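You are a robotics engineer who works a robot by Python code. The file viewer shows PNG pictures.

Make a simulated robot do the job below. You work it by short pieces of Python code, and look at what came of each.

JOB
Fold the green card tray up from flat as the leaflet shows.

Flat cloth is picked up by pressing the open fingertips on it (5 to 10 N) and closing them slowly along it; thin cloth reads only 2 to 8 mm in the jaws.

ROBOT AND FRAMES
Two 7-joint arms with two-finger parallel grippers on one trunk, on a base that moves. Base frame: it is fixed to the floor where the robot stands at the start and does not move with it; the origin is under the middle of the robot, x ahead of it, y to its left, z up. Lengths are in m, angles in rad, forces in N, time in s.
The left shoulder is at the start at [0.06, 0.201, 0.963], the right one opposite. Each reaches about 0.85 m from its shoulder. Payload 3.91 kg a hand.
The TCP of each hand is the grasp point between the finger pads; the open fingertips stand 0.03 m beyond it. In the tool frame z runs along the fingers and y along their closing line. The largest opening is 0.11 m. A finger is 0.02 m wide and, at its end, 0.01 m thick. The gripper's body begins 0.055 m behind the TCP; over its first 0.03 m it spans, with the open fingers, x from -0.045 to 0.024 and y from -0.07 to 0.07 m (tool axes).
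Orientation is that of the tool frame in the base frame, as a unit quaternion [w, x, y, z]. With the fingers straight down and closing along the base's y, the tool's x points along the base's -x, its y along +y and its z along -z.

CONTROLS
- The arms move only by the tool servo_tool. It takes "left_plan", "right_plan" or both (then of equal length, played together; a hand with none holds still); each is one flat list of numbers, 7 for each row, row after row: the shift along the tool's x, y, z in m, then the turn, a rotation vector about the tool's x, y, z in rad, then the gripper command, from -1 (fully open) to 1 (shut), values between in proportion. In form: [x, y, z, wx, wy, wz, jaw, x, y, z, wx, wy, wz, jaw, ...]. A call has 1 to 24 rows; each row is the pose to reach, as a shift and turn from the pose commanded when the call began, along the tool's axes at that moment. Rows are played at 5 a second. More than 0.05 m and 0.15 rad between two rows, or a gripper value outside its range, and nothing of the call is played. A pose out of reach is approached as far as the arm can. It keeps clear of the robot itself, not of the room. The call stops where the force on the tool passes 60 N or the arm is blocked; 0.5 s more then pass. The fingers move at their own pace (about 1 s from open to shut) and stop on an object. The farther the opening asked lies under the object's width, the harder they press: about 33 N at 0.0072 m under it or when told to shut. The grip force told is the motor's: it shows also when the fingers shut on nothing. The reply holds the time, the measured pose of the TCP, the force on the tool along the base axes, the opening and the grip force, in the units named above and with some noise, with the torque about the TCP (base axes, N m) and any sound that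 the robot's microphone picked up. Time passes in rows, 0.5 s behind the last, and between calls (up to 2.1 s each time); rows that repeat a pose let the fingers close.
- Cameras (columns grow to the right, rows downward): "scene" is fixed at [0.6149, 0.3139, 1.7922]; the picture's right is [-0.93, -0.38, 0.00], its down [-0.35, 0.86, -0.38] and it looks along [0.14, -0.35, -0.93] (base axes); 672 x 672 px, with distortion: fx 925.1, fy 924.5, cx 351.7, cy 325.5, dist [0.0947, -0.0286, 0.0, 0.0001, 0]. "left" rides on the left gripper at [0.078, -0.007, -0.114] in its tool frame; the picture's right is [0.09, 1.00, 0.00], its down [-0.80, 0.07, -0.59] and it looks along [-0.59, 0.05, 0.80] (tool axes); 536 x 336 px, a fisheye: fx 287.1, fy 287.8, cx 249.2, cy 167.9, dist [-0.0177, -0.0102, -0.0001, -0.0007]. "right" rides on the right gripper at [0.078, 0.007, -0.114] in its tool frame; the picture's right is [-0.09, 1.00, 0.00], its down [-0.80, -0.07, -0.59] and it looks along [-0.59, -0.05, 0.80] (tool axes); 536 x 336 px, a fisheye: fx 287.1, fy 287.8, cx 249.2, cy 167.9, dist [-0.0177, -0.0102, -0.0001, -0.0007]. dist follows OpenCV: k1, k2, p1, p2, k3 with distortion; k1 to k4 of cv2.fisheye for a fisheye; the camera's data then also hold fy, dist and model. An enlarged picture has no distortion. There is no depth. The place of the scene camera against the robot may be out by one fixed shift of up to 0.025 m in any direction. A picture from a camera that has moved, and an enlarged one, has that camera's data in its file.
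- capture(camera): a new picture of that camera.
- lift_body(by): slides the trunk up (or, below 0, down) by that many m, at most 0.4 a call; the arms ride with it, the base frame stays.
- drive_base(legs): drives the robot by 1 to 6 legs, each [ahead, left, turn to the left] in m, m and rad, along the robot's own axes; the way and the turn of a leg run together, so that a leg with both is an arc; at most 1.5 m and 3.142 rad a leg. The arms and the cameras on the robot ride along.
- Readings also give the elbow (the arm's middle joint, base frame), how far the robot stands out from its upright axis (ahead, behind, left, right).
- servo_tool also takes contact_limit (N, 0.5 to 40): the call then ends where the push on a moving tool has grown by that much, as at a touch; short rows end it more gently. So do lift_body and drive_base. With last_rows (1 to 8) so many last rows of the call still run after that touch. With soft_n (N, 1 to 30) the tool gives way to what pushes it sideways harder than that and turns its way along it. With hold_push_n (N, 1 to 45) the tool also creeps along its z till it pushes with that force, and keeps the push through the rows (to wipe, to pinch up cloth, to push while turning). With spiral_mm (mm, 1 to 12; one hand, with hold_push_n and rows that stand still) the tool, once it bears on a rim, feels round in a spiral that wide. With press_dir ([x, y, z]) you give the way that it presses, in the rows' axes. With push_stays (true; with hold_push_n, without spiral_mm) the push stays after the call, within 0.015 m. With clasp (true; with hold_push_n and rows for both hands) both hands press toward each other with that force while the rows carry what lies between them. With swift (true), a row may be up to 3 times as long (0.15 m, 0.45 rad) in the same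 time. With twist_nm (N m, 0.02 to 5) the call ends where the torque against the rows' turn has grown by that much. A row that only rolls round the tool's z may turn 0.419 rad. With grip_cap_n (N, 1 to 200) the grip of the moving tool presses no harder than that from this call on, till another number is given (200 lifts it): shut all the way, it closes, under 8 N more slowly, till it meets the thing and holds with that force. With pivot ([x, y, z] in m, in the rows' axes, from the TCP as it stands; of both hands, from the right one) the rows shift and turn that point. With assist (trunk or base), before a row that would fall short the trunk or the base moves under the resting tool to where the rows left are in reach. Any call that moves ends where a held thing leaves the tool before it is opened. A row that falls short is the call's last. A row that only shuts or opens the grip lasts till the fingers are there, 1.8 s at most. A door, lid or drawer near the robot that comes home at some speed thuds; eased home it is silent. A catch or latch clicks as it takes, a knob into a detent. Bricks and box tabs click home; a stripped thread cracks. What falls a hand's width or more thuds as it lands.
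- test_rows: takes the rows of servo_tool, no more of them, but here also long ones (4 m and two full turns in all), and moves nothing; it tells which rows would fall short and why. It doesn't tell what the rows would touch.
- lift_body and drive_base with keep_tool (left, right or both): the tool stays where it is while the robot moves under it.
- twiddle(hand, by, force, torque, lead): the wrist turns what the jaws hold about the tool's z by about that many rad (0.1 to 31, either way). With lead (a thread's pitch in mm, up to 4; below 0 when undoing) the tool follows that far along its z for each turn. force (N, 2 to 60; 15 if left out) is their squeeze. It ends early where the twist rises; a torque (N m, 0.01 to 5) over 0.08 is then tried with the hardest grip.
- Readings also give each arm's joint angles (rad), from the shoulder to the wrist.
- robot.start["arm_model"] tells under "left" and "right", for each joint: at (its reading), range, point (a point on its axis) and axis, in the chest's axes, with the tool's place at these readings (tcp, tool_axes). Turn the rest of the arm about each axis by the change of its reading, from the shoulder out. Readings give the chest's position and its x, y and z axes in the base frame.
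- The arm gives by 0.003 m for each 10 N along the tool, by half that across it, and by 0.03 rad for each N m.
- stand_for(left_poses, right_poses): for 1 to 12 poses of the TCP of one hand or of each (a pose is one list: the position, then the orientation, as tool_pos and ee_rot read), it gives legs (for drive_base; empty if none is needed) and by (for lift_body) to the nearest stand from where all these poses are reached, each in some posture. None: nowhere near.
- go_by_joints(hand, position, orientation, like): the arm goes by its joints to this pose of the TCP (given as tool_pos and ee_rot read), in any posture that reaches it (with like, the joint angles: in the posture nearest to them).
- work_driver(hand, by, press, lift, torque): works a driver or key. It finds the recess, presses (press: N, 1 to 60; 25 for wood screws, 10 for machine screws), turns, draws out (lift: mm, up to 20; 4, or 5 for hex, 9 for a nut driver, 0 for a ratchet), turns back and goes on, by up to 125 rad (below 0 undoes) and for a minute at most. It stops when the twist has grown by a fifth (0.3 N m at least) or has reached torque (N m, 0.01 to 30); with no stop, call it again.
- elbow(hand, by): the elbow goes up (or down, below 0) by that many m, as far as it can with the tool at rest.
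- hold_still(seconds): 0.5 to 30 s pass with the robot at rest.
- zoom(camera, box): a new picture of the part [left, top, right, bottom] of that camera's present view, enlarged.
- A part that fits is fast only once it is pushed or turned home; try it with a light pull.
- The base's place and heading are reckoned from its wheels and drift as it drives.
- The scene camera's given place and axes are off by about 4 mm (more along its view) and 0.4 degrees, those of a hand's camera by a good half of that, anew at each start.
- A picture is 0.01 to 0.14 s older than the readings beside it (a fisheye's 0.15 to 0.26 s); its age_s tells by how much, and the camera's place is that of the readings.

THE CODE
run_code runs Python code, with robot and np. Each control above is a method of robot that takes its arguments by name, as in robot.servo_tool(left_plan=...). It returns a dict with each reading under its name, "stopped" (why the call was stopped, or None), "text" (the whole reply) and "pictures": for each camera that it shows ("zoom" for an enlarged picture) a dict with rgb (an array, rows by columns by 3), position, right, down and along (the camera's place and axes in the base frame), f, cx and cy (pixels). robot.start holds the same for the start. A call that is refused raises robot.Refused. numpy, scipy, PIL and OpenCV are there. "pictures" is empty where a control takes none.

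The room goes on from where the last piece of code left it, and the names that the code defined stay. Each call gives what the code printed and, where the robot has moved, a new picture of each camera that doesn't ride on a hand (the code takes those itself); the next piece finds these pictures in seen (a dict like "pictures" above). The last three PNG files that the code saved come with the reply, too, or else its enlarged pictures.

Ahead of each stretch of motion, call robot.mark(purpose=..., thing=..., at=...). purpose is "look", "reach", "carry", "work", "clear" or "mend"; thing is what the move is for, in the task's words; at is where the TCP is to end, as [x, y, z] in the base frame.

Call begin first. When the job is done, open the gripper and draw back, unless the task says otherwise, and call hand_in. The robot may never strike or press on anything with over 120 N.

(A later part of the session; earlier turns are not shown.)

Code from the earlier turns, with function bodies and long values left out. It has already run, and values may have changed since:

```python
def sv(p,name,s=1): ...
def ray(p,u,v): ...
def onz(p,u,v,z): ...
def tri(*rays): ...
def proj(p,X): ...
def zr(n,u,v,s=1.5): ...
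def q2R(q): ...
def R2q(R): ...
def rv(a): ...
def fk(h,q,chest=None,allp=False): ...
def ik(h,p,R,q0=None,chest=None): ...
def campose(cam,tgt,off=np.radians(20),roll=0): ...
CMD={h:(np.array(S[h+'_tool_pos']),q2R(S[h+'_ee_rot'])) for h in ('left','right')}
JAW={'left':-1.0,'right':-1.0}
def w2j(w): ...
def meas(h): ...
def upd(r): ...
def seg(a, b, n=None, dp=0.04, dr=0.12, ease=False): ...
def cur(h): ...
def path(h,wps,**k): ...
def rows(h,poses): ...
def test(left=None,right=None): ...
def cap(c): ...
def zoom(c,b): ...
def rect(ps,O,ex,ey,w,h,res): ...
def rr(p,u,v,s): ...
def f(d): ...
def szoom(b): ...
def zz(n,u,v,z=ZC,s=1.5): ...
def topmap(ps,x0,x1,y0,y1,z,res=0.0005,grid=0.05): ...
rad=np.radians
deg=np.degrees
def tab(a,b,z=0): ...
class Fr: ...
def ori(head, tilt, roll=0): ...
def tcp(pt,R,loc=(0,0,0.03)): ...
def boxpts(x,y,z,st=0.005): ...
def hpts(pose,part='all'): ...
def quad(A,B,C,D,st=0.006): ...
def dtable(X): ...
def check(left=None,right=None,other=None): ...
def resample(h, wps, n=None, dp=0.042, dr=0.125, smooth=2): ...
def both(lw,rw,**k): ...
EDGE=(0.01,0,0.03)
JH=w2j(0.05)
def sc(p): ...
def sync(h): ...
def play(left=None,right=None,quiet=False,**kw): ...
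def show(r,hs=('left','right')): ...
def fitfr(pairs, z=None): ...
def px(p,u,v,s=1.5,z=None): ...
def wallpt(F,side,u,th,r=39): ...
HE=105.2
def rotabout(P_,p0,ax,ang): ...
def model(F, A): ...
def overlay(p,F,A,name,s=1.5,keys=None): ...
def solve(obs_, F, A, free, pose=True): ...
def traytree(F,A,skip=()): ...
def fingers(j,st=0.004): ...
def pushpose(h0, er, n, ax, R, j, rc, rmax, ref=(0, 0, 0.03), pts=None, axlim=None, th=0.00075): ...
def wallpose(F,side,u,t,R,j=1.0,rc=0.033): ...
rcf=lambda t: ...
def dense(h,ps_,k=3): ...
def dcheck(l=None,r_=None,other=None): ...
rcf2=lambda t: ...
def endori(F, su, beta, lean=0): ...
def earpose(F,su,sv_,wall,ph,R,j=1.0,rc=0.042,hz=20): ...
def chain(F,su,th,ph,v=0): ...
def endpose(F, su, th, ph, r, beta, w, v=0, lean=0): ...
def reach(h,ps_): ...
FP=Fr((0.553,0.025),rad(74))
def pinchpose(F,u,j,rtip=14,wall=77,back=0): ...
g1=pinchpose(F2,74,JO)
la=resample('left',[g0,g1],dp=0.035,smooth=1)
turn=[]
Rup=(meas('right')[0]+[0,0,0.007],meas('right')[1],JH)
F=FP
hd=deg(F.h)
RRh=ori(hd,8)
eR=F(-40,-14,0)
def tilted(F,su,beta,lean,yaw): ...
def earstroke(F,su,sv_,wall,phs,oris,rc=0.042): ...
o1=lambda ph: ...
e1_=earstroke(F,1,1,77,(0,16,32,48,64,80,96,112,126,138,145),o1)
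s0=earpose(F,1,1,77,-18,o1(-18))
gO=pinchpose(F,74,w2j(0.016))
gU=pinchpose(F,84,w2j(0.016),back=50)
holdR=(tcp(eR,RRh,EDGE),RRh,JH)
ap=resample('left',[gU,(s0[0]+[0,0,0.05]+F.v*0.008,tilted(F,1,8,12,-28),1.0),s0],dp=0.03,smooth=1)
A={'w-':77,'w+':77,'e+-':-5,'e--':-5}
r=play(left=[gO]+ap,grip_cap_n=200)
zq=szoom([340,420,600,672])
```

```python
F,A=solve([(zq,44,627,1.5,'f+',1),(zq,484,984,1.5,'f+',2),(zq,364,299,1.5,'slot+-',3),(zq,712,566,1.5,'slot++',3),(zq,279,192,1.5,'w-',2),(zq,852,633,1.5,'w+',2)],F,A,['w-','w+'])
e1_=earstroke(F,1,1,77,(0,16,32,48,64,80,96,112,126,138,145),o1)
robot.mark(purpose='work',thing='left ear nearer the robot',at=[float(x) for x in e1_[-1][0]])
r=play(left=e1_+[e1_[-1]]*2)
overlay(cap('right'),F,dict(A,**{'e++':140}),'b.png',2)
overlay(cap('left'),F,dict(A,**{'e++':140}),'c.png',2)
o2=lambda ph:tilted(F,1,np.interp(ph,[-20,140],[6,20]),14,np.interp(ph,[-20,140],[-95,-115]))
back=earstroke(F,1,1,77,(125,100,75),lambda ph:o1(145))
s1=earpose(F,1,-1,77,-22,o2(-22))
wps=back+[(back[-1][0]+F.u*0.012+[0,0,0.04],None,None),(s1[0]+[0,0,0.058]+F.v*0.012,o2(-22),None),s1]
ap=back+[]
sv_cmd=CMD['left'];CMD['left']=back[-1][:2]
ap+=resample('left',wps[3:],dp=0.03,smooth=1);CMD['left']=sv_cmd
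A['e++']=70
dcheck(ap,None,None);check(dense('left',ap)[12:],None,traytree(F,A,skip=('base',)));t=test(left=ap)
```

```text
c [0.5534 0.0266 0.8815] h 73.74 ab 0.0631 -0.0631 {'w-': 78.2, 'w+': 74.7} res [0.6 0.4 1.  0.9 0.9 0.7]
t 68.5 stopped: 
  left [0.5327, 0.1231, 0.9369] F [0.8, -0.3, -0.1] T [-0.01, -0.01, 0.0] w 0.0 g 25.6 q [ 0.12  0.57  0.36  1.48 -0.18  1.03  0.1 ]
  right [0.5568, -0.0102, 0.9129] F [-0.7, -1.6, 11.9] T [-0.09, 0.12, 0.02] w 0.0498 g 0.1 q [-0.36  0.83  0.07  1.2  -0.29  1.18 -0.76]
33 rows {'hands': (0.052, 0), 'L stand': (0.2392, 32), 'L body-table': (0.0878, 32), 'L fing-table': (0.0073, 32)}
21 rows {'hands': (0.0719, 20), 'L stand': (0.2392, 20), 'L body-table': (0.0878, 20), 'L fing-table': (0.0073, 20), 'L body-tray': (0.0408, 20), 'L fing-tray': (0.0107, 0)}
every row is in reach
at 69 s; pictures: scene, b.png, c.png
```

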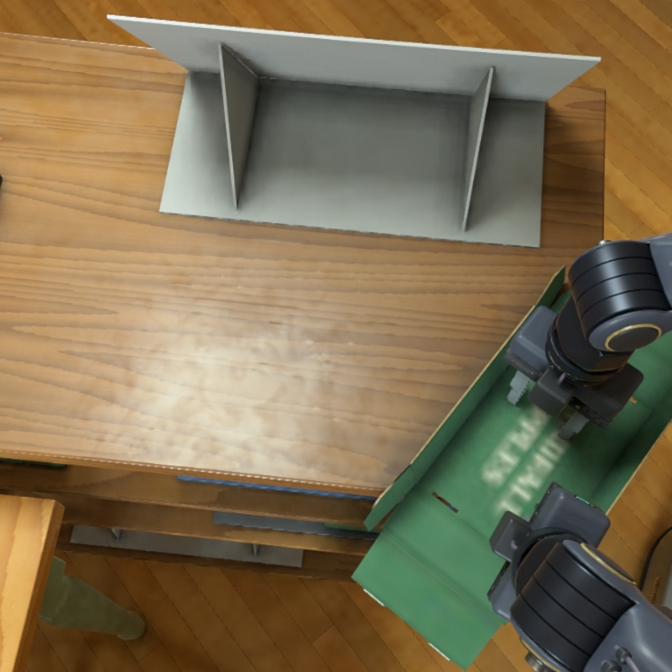

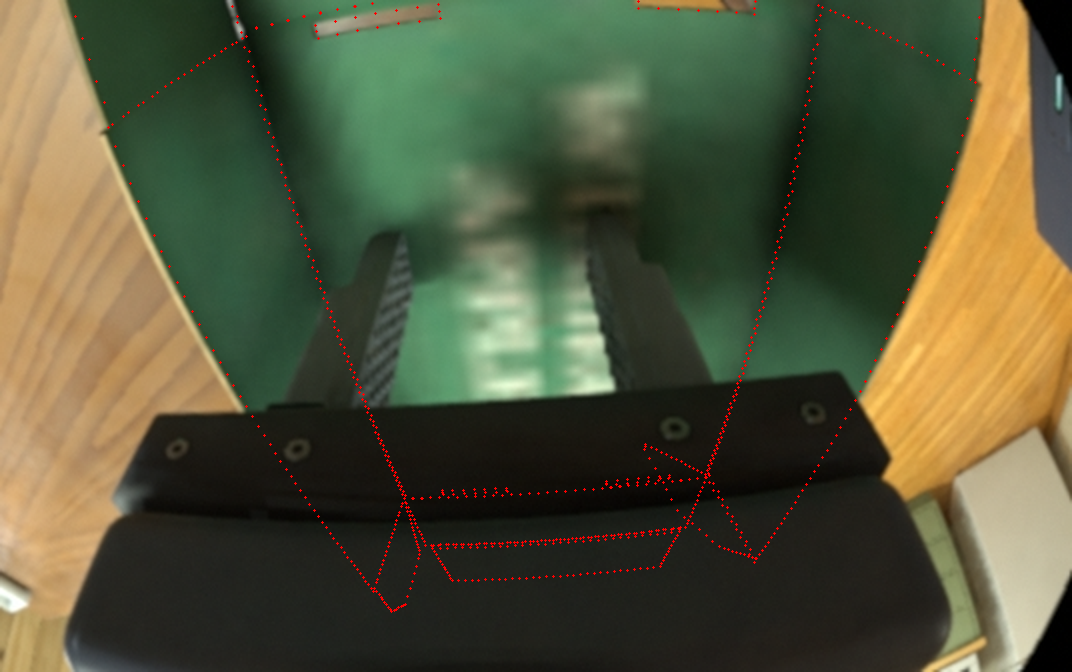

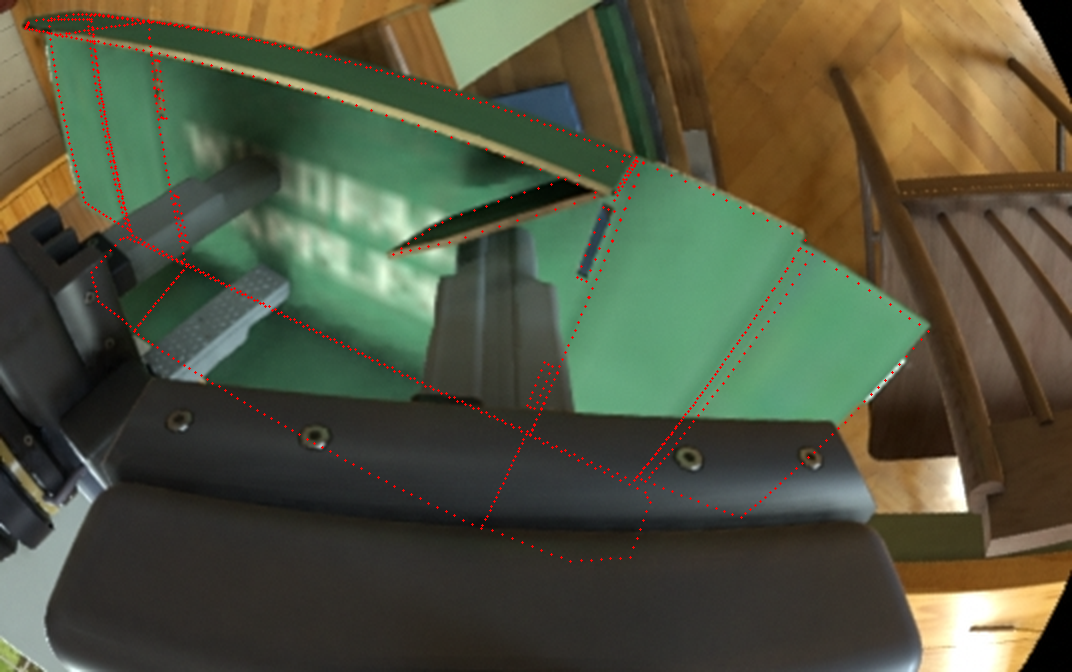

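```python
robot.mark(purpose='reach',thing='far left ear',at=[float(x) for x in s1[0]])
r=play(left=ap)
pl=cap('left');overlay(pl,F,A,'b.png',2)
zq=szoom([340,420,600,672]);overlay(zq,F,A,'a.png')
```

```text
t 71.2 stopped: 
  left [0.6981, 0.126, 0.9193] F [0.2, -0.5, 0.0] T [-0.01, 0.0, 0.02] w 0.0 g 25.2 q [-0.08  1.05  0.24  0.65 -0.44  1.3  -0.14]
  right [0.5568, -0.0102, 0.9129] F [-0.1, -1.1, 11.7] T [-0.1, 0.08, 0.0] w 0.0498 g 0.1 q [-0.36  0.83  0.07  1.2  -0.29  1.18 -0.76]
at 71 s; pictures: scene, b.png, a.png
```

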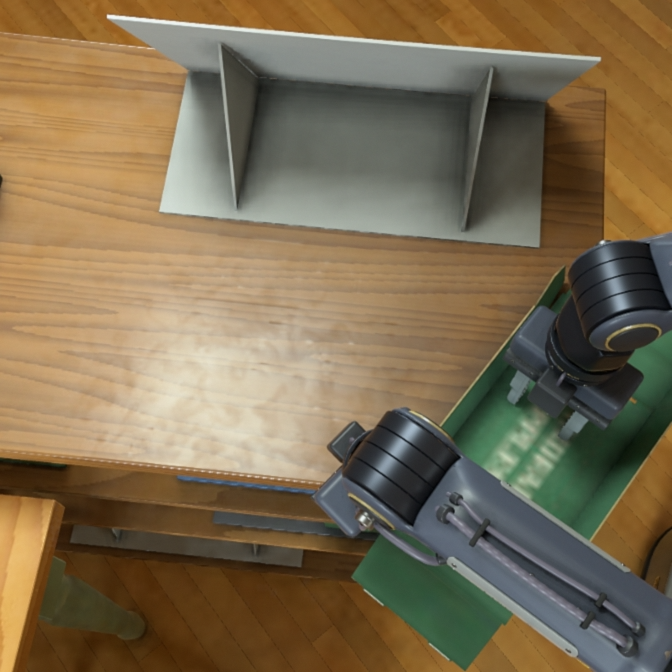

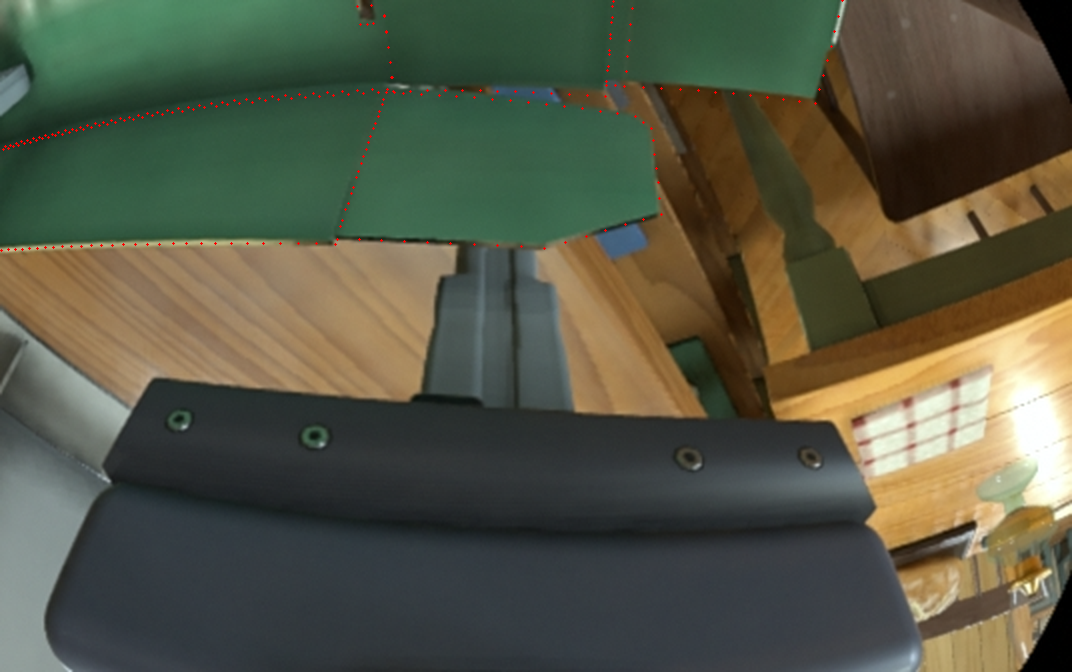

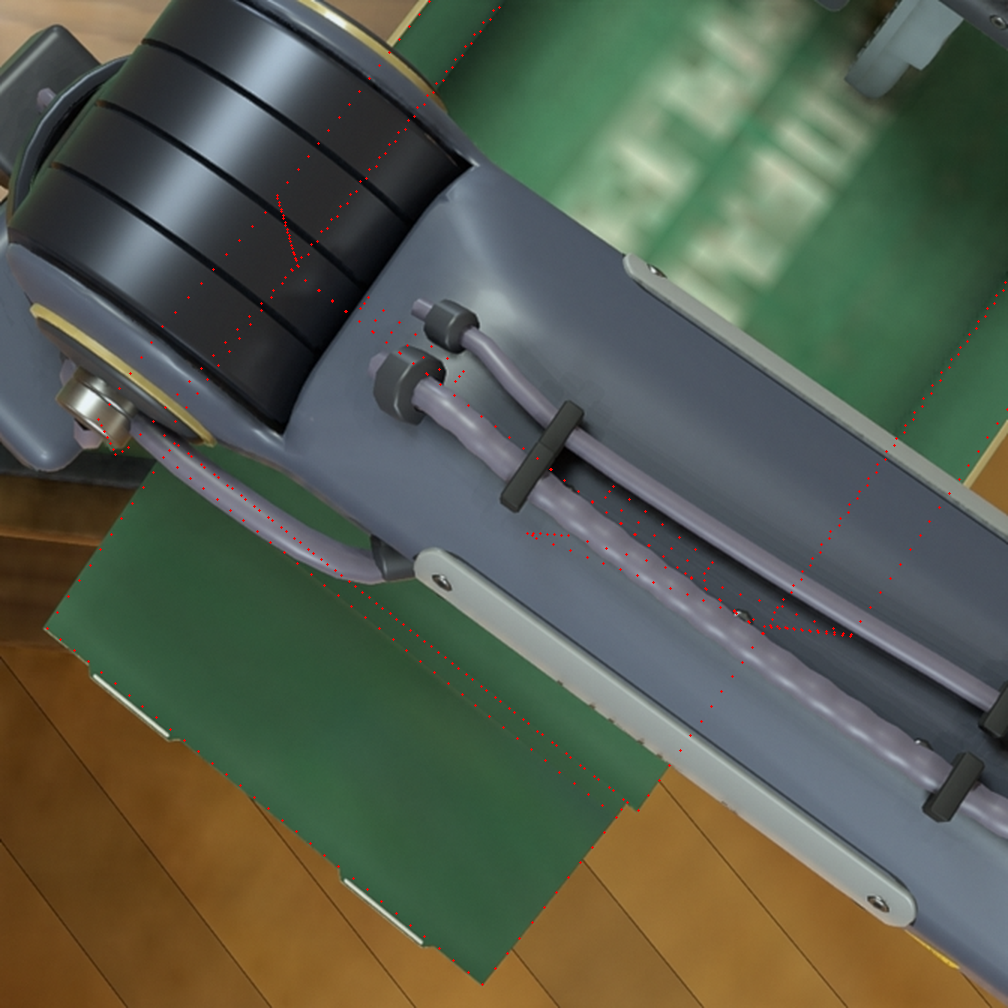

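```python
e2_=earstroke(F,1,-1,78,(-4,14,32,48,64,80,96,112,126,138,145),o2)
check(dense('left',e2_),None,traytree(F,A,skip=('base','e+-')))
robot.mark(purpose='work',thing='far left ear',at=[float(x) for x in e2_[-1][0]])
r=play(left=e2_+[e2_[-1]]*2)
pl=cap('left');overlay(pl,F,dict(A,**{'e+-':142}),'b.png',2)
zq=szoom([340,420,600,672]);overlay(zq,F,A,'a.png')
```

```text
33 rows {'hands': (0.0353, 32), 'L stand': (0.2468, 0), 'L body-table': (0.0898, 0), 'L fing-table': (0.0088, 0), 'L body-tray': (0.044, 0), 'L fing-tray': (0.0145, 7)}
  off left [ 0.001   0.0004 -0.002 ] 0.003
t 74.0 stopped: 
  left [0.6144, 0.098, 0.9323] F [0.2, -0.1, -0.3] T [-0.03, 0.02, 0.0] w 0.0 g 26.1 q [ 0.1   0.82  0.47  1.12 -0.34  1.14 -0.44]
  right [0.5568, -0.0102, 0.9129] F [-1.4, -1.5, 11.9] T [-0.08, 0.11, -0.01] w 0.0498 g 0.1 q [-0.36  0.83  0.07  1.2  -0.29  1.18 -0.76]
at 74 s; pictures: scene, b.png, a.png
```

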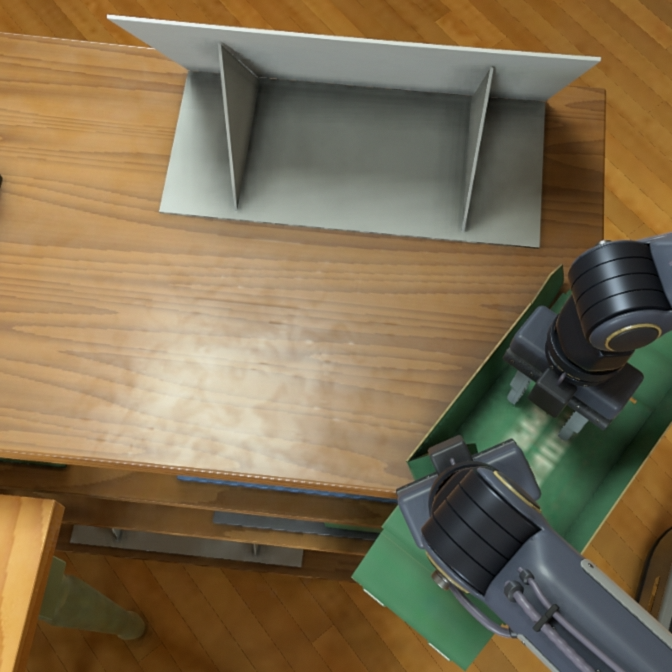

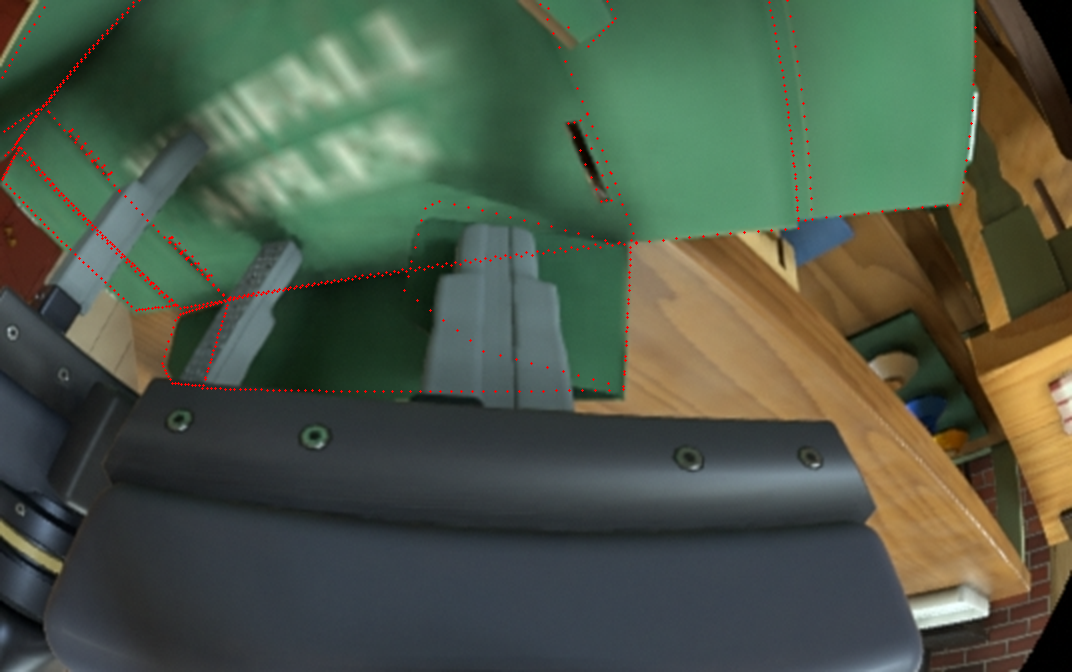

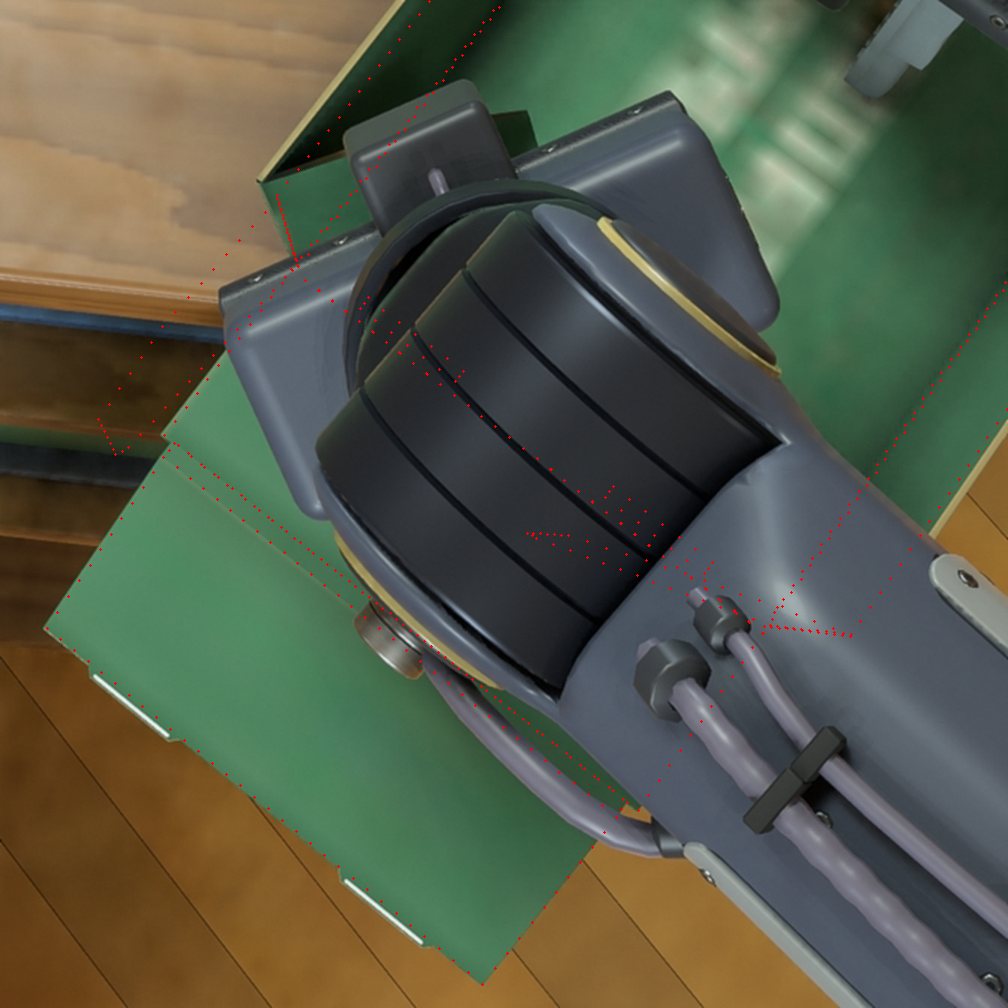

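```python
def fromto(h,start,wps,**k):
    sc_,sj=CMD[h],JAW[h];CMD[h]=(start[0],start[1]);JAW[h]=start[2]
    try: return resample(h,wps,**k)
    finally: CMD[h]=sc_;JAW[h]=sj
hd=deg(F.h);A.update({'e++':70,'e+-':70,'e--':-5,'e-+':-3})
JL=w2j(0.04);RLh=ori(hd-180,8);eL=F(36,-22,0);holdL=(tcp(eL,RLh,EDGE),RLh,JL)
back=earstroke(F,1,-1,78,(125,100,75),lambda ph:o2(145))
Rm=tilted(F,1,14,8,-135)
la=back+fromto('left',back[-1],[(back[-1][0]+F.u*0.012+[0,0,0.047],None,None),(tcp(F(50,-22,72),tilted(F,1,10,2,-165)),tilted(F,1,10,2,-165),JL),(holdL[0]+[0,0,0.03],RLh,JL),(holdL[0]+[0,0,0.003],RLh,JL)],dp=0.03,smooth=1)
o3=lambda ph:tilted(F,-1,np.interp(ph,[-20,140],[2,20]),14,np.interp(ph,[-20,140],[-40,-70]))
s3=earpose(F,-1,-1,78,-22,o3(-22))
ra=resample('right',[(CMD['right'][0]+[0,0,0.07],None,None),(s3[0]+[0,0,0.062]+F.v*0.012,o3(-22),1.0),s3],dp=0.03,smooth=1,n=len(la))
print(len(la),len(ra))
dcheck(la,ra,None);check(dense('left',la)[12:],dense('right',ra)[12:],traytree(F,A,skip=('base',)));t=test(la,ra)
e3_=earstroke(F,-1,-1,78,(-4,14,32,48,64,80,96,112,126,138,145),o3)
check([holdL],e3_)
```

```text
15 15
45 rows {'hands': (0.0391, 0), 'L stand': (0.2041, 44), 'L body-table': (0.0867, 44), 'L fing-table': (0.0045, 44), 'R stand': (0.0361, 44), 'R body-table': (0.0773, 44), 'R fing-table': (0.0048, 0)}
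33 rows {'hands': (0.063, 32), 'L stand': (0.2041, 32), 'L body-table': (0.0867, 32), 'L fing-table': (0.0045, 32), 'L body-tray': (0.037, 32), 'L fing-tray': (0.0134, 0), 'R stand': (0.0361, 32), 'R body-table': (0.0773, 32), 'R fing-table': (0.0079, 32), 'R body-tray': (0.0391, 32), 'R fing-tray': (0.0091, 32)}
every row is in reach
11 rows {'hands': (0.0311, 10), 'L stand': (0.2028, 0), 'L body-table': (0.0837, 0), 'L fing-table': (0.0015, 0), 'R stand': (0.0307, 0), 'R body-table': (0.0799, 10), 'R fing-table': (0.0095, 0)}
at 74 s; pictures: scene
```

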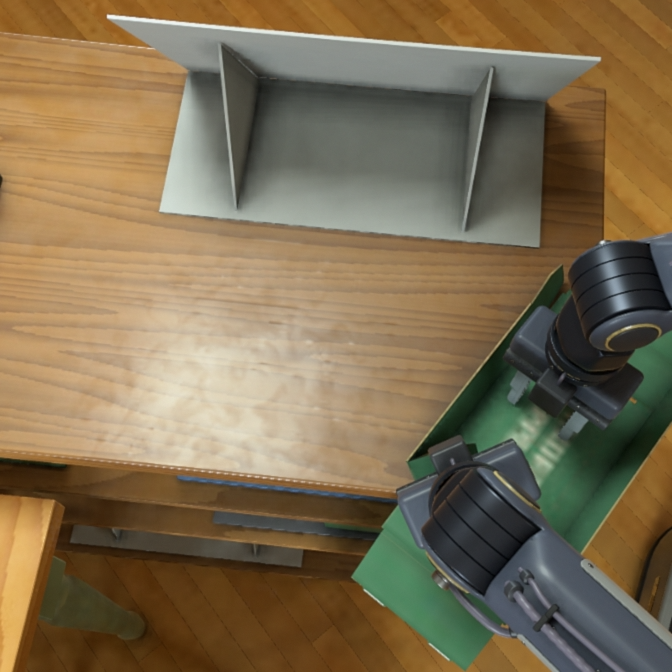

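```python
robot.mark(purpose='work',thing='far left ear',at=[float(x) for x in back[-1][0]])
r=play(left=back,quiet=True)
lw=[(back[-1][0]+F.u*0.012+[0,0,0.047],None,None),(tcp(F(50,-22,72),tilted(F,1,10,2,-165)),tilted(F,1,10,2,-165),JL),(holdL[0]+[0,0,0.03],RLh,JL),(holdL[0]+[0,0,0.003],RLh,JL)]
rw=[(CMD['right'][0]+[0,0,0.07],None,None),(s3[0]+[0,0,0.062]+F.v*0.012,o3(-22),1.0),s3]
la,ra=both(lw,rw,dp=0.03,smooth=1)
robot.mark(purpose='reach',thing='far right ear (right hand) and floor of the tray (left hand)',at=[float(x) for x in s3[0]])
r=play(la,ra,quiet=True)
r=play(left=[holdL]*4,hold_push_n=14,push_stays=True)
overlay(cap('left'),F,A,'b.png',2);overlay(cap('right'),F,A,'c.png',2)
zq=szoom([340,400,610,672]);overlay(zq,F,A,'a.png')
```

```text
off left [-0.0016  0.0001  0.0026] 0.007
  off right [ 0.001  -0.0034 -0.0042] 0.006
t 79.2 stopped: 
  left [0.5823, 0.0491, 0.9126] F [-2.0, 1.6, 14.1] T [0.1, -0.02, -0.03] w 0.0396 g 0.0 q [-0.06  0.96  0.55  1.03 -0.63  1.41 -1.26]
  right [0.6254, -0.1345, 0.9159] F [-0.3, 0.5, 0.1] T [0.01, 0.02, -0.01] w 0.0 g 25.8 q [-0.32  0.8  -0.16  1.17 -0.35  1.04 -0.26]
at 79 s; pictures: scene, b.png, c.png, a.png
```

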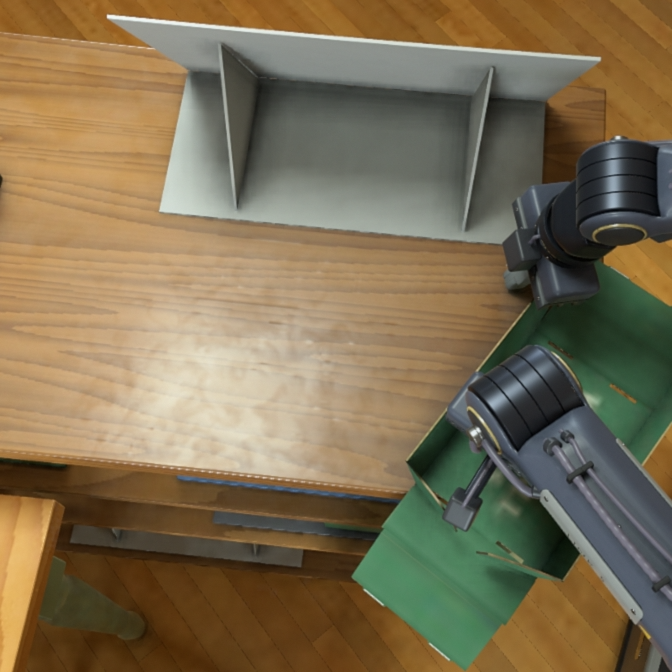

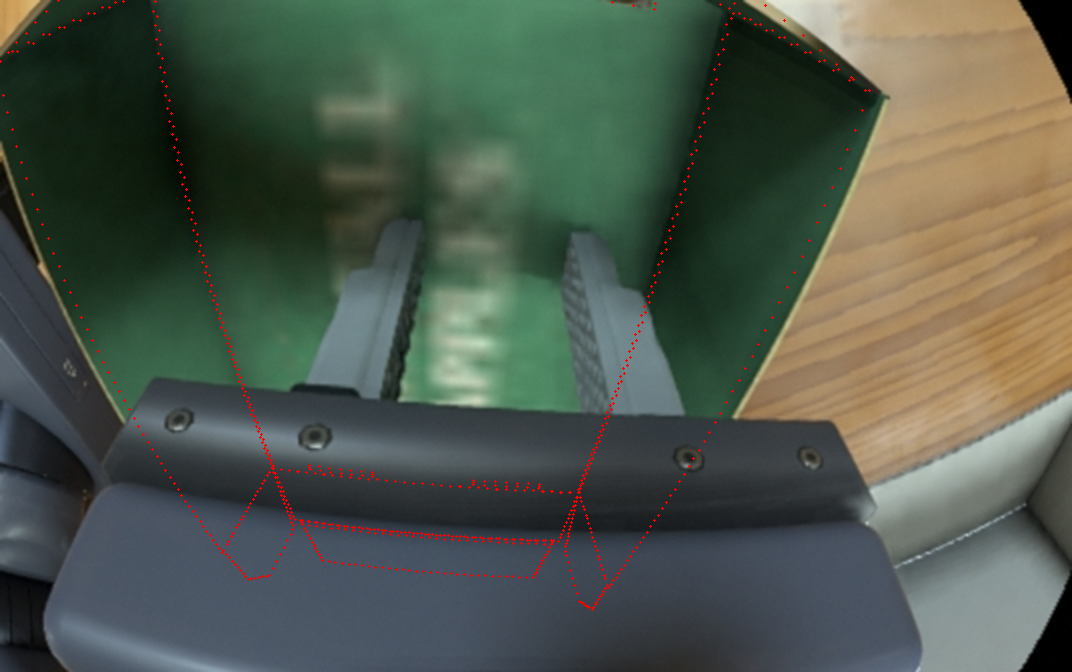

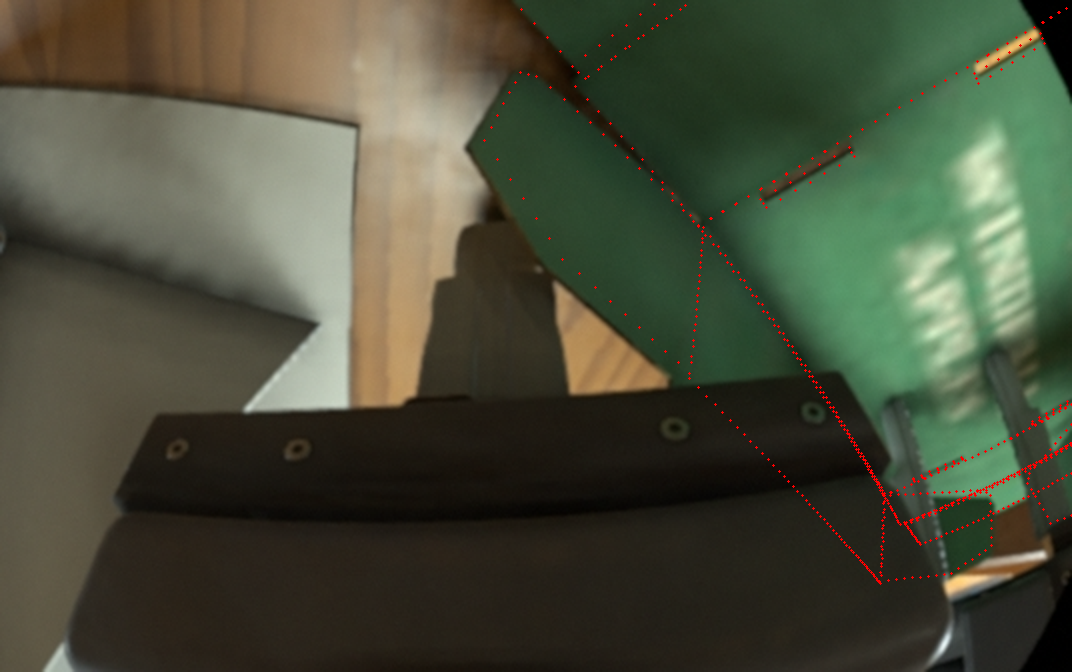

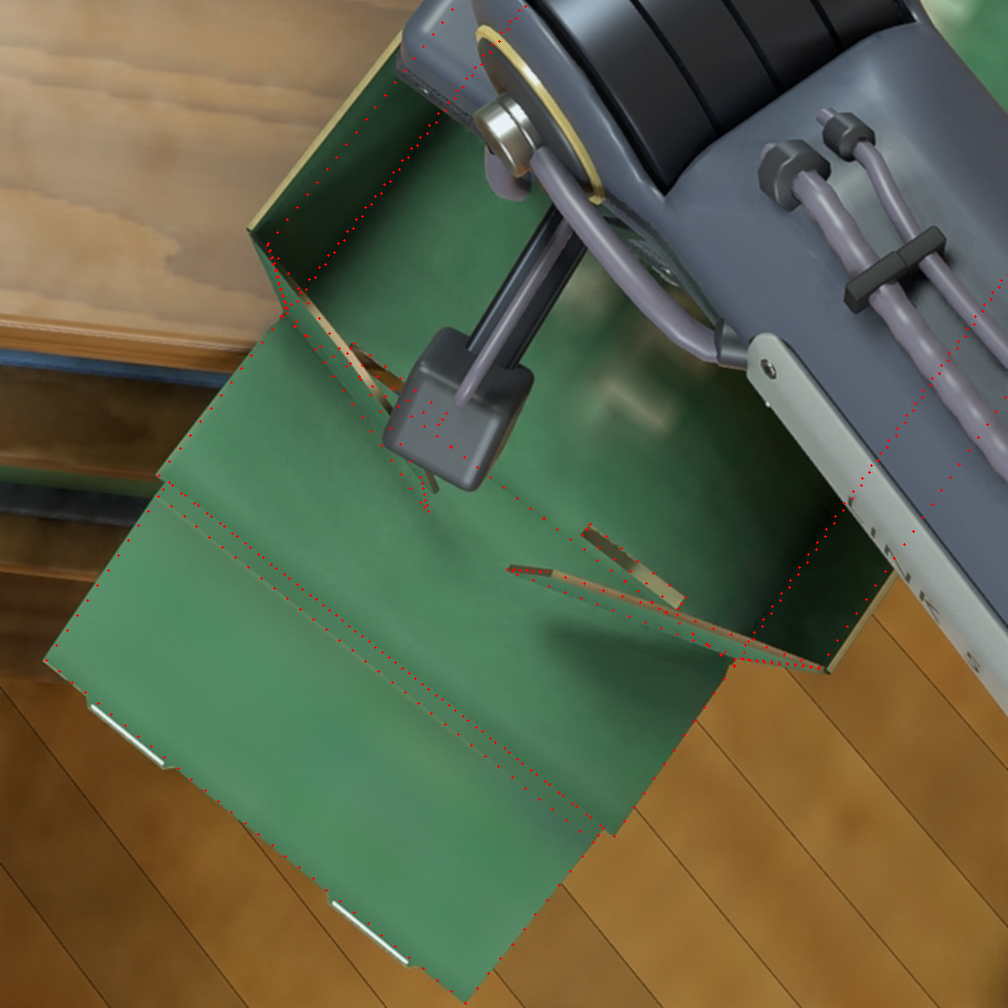

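```python
F,A=solve([(zq,44,659,1.5,'f+',1),(zq,466,1003,1.5,'f+',2),(zq,588,526,1.5,'slot++',0),(zq,685,598,1.5,'slot++',3),(zq,253,232,1.5,'w-',2),(zq,825,671,1.5,'w+',2),(zq,510,566,1.5,'e++',3),(zq,438,492,1.5,'e+-',3)],F,A,['w-','w+','e++','e+-'])
e3_=[earpose(F,-1,-1,w_,ph,o3(ph),hz=16) for ph,w_ in ((-4,73),(14,75),(32,77),(48,78),(64,78),(80,77),(96,76),(112,75),(126,74),(138,73),(145,73))]
back=[earpose(F,-1,-1,74,ph,o3(145),hz=16) for ph in (125,100,75)]
o4=lambda ph:tilted(F,-1,np.interp(ph,[-20,140],[10,20]),8,np.interp(ph,[-20,140],[-85,-90]))
s4=earpose(F,-1,1,A['w+'],-22,o4(-22),hz=16)
ap=back+fromto('right',back[-1],[(back[-1][0]-F.u*0.012+[0,0,0.047],None,None),(s4[0]+[0,0,0.064]-F.v*0.012,o4(-22),None),s4],dp=0.03,smooth=1)
A['e--']=70
dcheck(None,e3_+ap,None);check(None,dense('right',e3_+ap)[45:],traytree(F,A,skip=('base',)));t=test(right=e3_+ap)
robot.mark(purpose='work',thing='far right ear',at=[float(x) for x in e3_[-1][0]])
r=play(right=e3_+[e3_[-1]]*5,quiet=True)
overlay(cap('right'),F,dict(A,**{'e--':142}),'a.png',2)
robot.mark(purpose='reach',thing='right ear nearer the robot',at=[float(x) for x in s4[0]])
r=play(right=ap)
overlay(cap('right'),F,A,'c.png',2)
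zq=szoom([430,230,672,480]);overlay(zq,F,A,'b.png')
```

```text
c [0.5536 0.0272 0.8815] h 73.72 ab 0.0634 -0.0625 {'w-': 78.6, 'w+': 78.6, 'e++': 68.8, 'e+-': 71.7} res [0.7 0.8 0.1 0.5 5.  5.  5.1 4.9]
69 rows {'hands': (0.0295, 32), 'R stand': (0.0272, 2), 'R body-table': (0.0712, 2), 'R fing-table': (0.0004, 2)}
24 rows {'hands': (0.0938, 0), 'R stand': (0.103, 0), 'R body-table': (0.1192, 0), 'R fing-table': (0.0541, 0), 'R body-tray': (0.0514, 23), 'R fing-tray': (0.0097, 19)}
every row is in reach
  off right [0.0013 0.0019 0.0003] 0.005
t 86.1 stopped: 
  left [0.5824, 0.049, 0.9126] F [-1.3, 0.7, 14.2] T [0.1, 0.02, -0.03] w 0.0397 g 0.1 q [-0.06  0.96  0.55  1.03 -0.63  1.41 -1.26]
  right [0.4068, -0.0733, 0.919] F [1.0, 0.4, 0.6] T [0.04, -0.04, 0.0] w 0.0 g 26.1 q [-0.62  0.34 -0.21  1.96 -0.29  0.79  0.78]
at 86 s; pictures: scene, a.png, c.png, b.png
```

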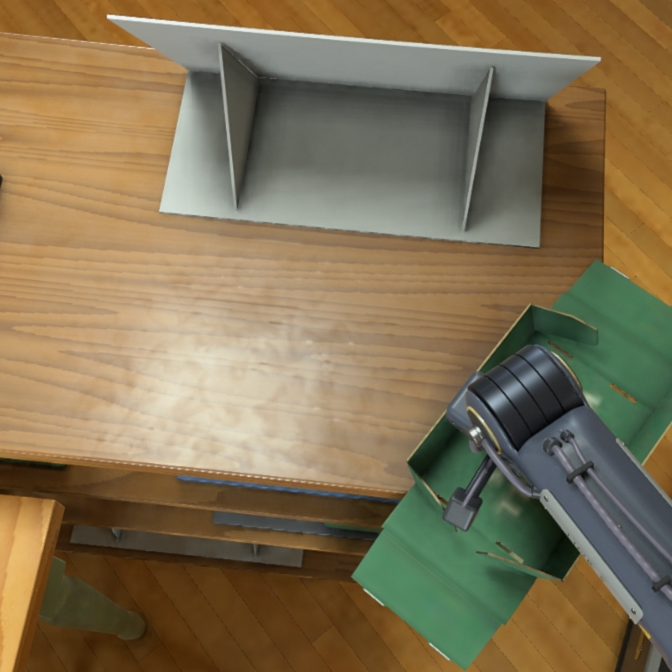

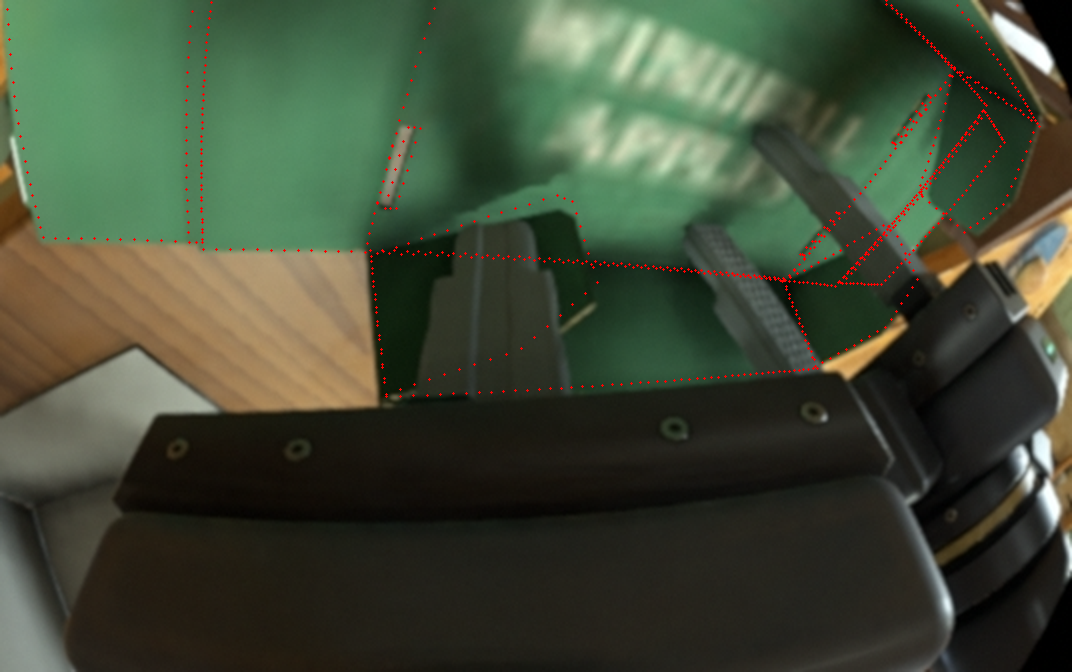

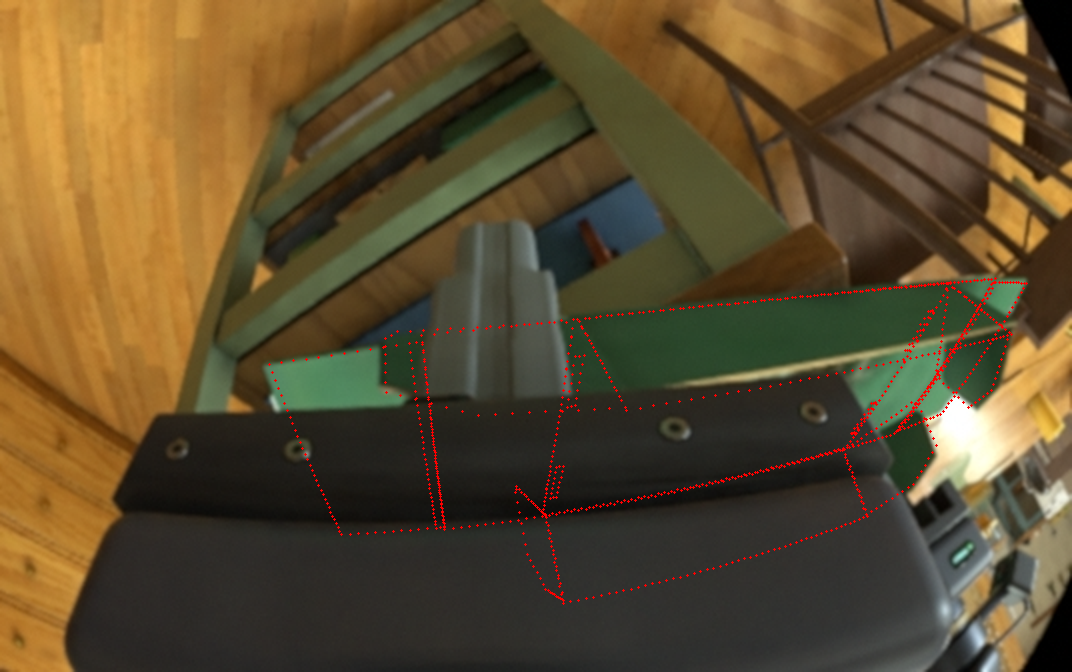

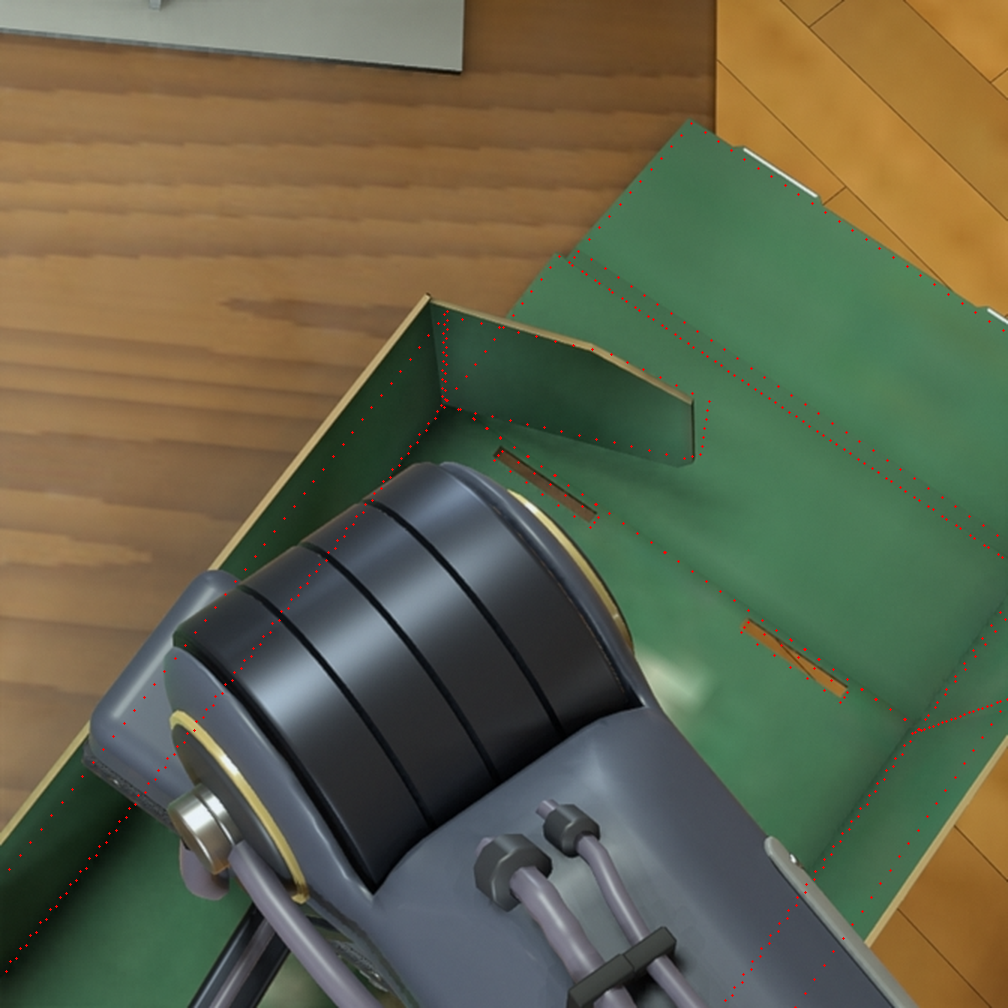

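```python
F,A=solve([(zq,689,119,1.5,'f-',1),(zq,495,454,1.5,'slot--',3),(zq,845,697,1.5,'slot-+',3),(zq,430,298,1.5,'w-',3),(zq,692,402,1.5,'e--',3)],F,A,['w-','e--'])
A['w+']=72
e4_=[earpose(F,-1,1,w_,ph,o4(ph),hz=19) for ph,w_ in ((-4,72),(14,74),(32,76),(48,77),(64,77),(80,76),(96,75),(112,74),(126,73),(138,72),(145,72))]
check(None,dense('right',e4_),traytree(F,A,skip=('e-+','w+')))
robot.mark(purpose='work',thing='right ear nearer the robot',at=[float(x) for x in e4_[-1][0]])
r=play(right=e4_+[e4_[-1]]*4)
overlay(cap('right'),F,dict(A,**{'e-+':142}),'a.png',2)
```

```text
c [0.5527 0.0259 0.8815] h 74.16 ab 0.0622 -0.0635 {'w-': 72.9, 'e--': 76.4} res [0.2 0.7 0.6 0.3 0.3]
33 rows {'hands': (0.0464, 32), 'R stand': (0.1598, 17), 'R body-table': (0.1024, 32), 'R fing-table': (0.0304, 32), 'R body-tray': (0.0625, 32), 'R fing-tray': (0.0152, 4)}
t 89.3 stopped: 
  left [0.5824, 0.049, 0.9126] F [-1.2, 0.3, 13.4] T [0.02, 0.0, 0.0] w 0.0397 g 0.1 q [-0.06  0.96  0.55  1.03 -0.63  1.41 -1.26]
  right [0.4825, -0.0463, 0.9385] F [0.6, -0.4, 0.8] T [0.02, -0.02, 0.01] w 0.0 g 25.4 q [-0.48  0.46 -0.14  1.73 -0.08  0.77  0.62]
at 89 s; pictures: scene, a.png
```

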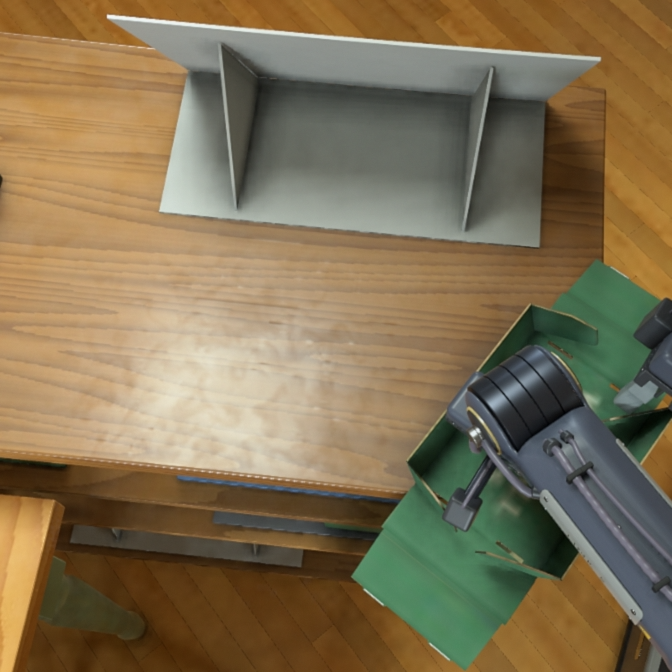

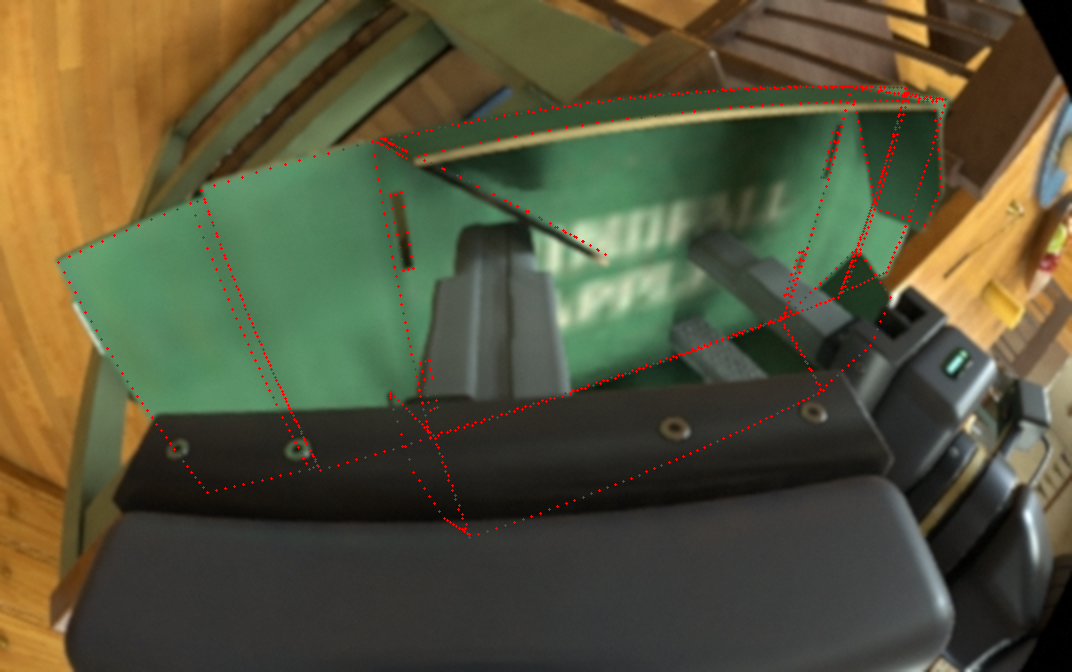

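```python
A['e-+']=72
UP=[(0,0,41,45,.042),(10,9,38,45,.042),(22,20,33,45,.042),(35,30,31,45,.042),(48,36,31,45,.042),(62,42,31,45,.042),(76,48,31,45,.042),(84,52,30,45,.042),(90,55,29,45,.042)]
def tips(F,su,x):
    p,R,j=x;w=(1-j)/4*0.11;sg=1 if (R[:,1]@(-su*F.u))>0 else -1;o=[]
    for s in (sg,-sg):
        q=F.inv(p+R@np.array([0,s*w,0.03]));o.append((round(HE-su*q[0],1),round(q[2],1)))
    return np.array(o).tolist()
up=[]
for a in UP:
    x,g=endpose(F,-1,*a,v=8);up.append(x);print(a,'gap',round(g,1),tips(F,-1,x))
back=[earpose(F,-1,1,72,ph,o4(145),hz=19) for ph in (125,100,75)]
u0=up[0];under=(u0[0]+[0,0,-0.004],u0[1],u0[2])
Rm=endori(F,-1,30,4)
ap=back+fromto('right',back[-1],[(tcp(F(-215,30,32),Rm),Rm,0.6),(u0[0]-F.u*0.032+[0,0,0.022],u0[1],u0[2]),(under[0]-F.u*0.022,u0[1],u0[2]),under],dp=0.02,smooth=0)
dcheck(None,ap+up,None);check(None,dense('right',ap)[9:],traytree(F,A));t=test(right=ap+up)
```

```text
(0, 0, 41, 45, 0.042) gap nan [[-100.9, -22.4], [-130.6, -52.1]]
(10, 9, 38, 45, 0.042) gap nan [[-99.3, 6.2], [-129.0, -23.5]]
(22, 20, 33, 45, 0.042) gap nan [[-85.4, 34.5], [-115.1, 4.8]]
(35, 30, 31, 45, 0.042) gap nan [[-67.5, 55.5], [-97.2, 25.8]]
(48, 36, 31, 45, 0.042) gap nan [[-47.6, 70.0], [-77.3, 40.3]]
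(62, 42, 31, 45, 0.042) gap nan [[-23.3, 78.1], [-53.0, 48.4]]
(76, 48, 31, 45, 0.042) gap 17.4 [[1.3, 78.4], [-28.4, 48.7]]
(84, 52, 30, 45, 0.042) gap 9.9 [[14.2, 74.4], [-15.5, 44.7]]
(90, 55, 29, 45, 0.042) gap 6.8 [[22.1, 70.8], [-7.6, 41.1]]
69 rows {'hands': (0.0501, 0), 'R stand': (0.1161, 41), 'R body-table': (0.0573, 41), 'R fing-table': (0.0319, 0)}
33 rows {'hands': (0.0973, 0), 'R stand': (0.1161, 32), 'R body-table': (0.0573, 32), 'R fing-table': (0.0412, 32), 'R body-tray': (0.0619, 32), 'R fing-tray': (0.0038, 0)}
every row is in reach
at 89 s; pictures: scene
```

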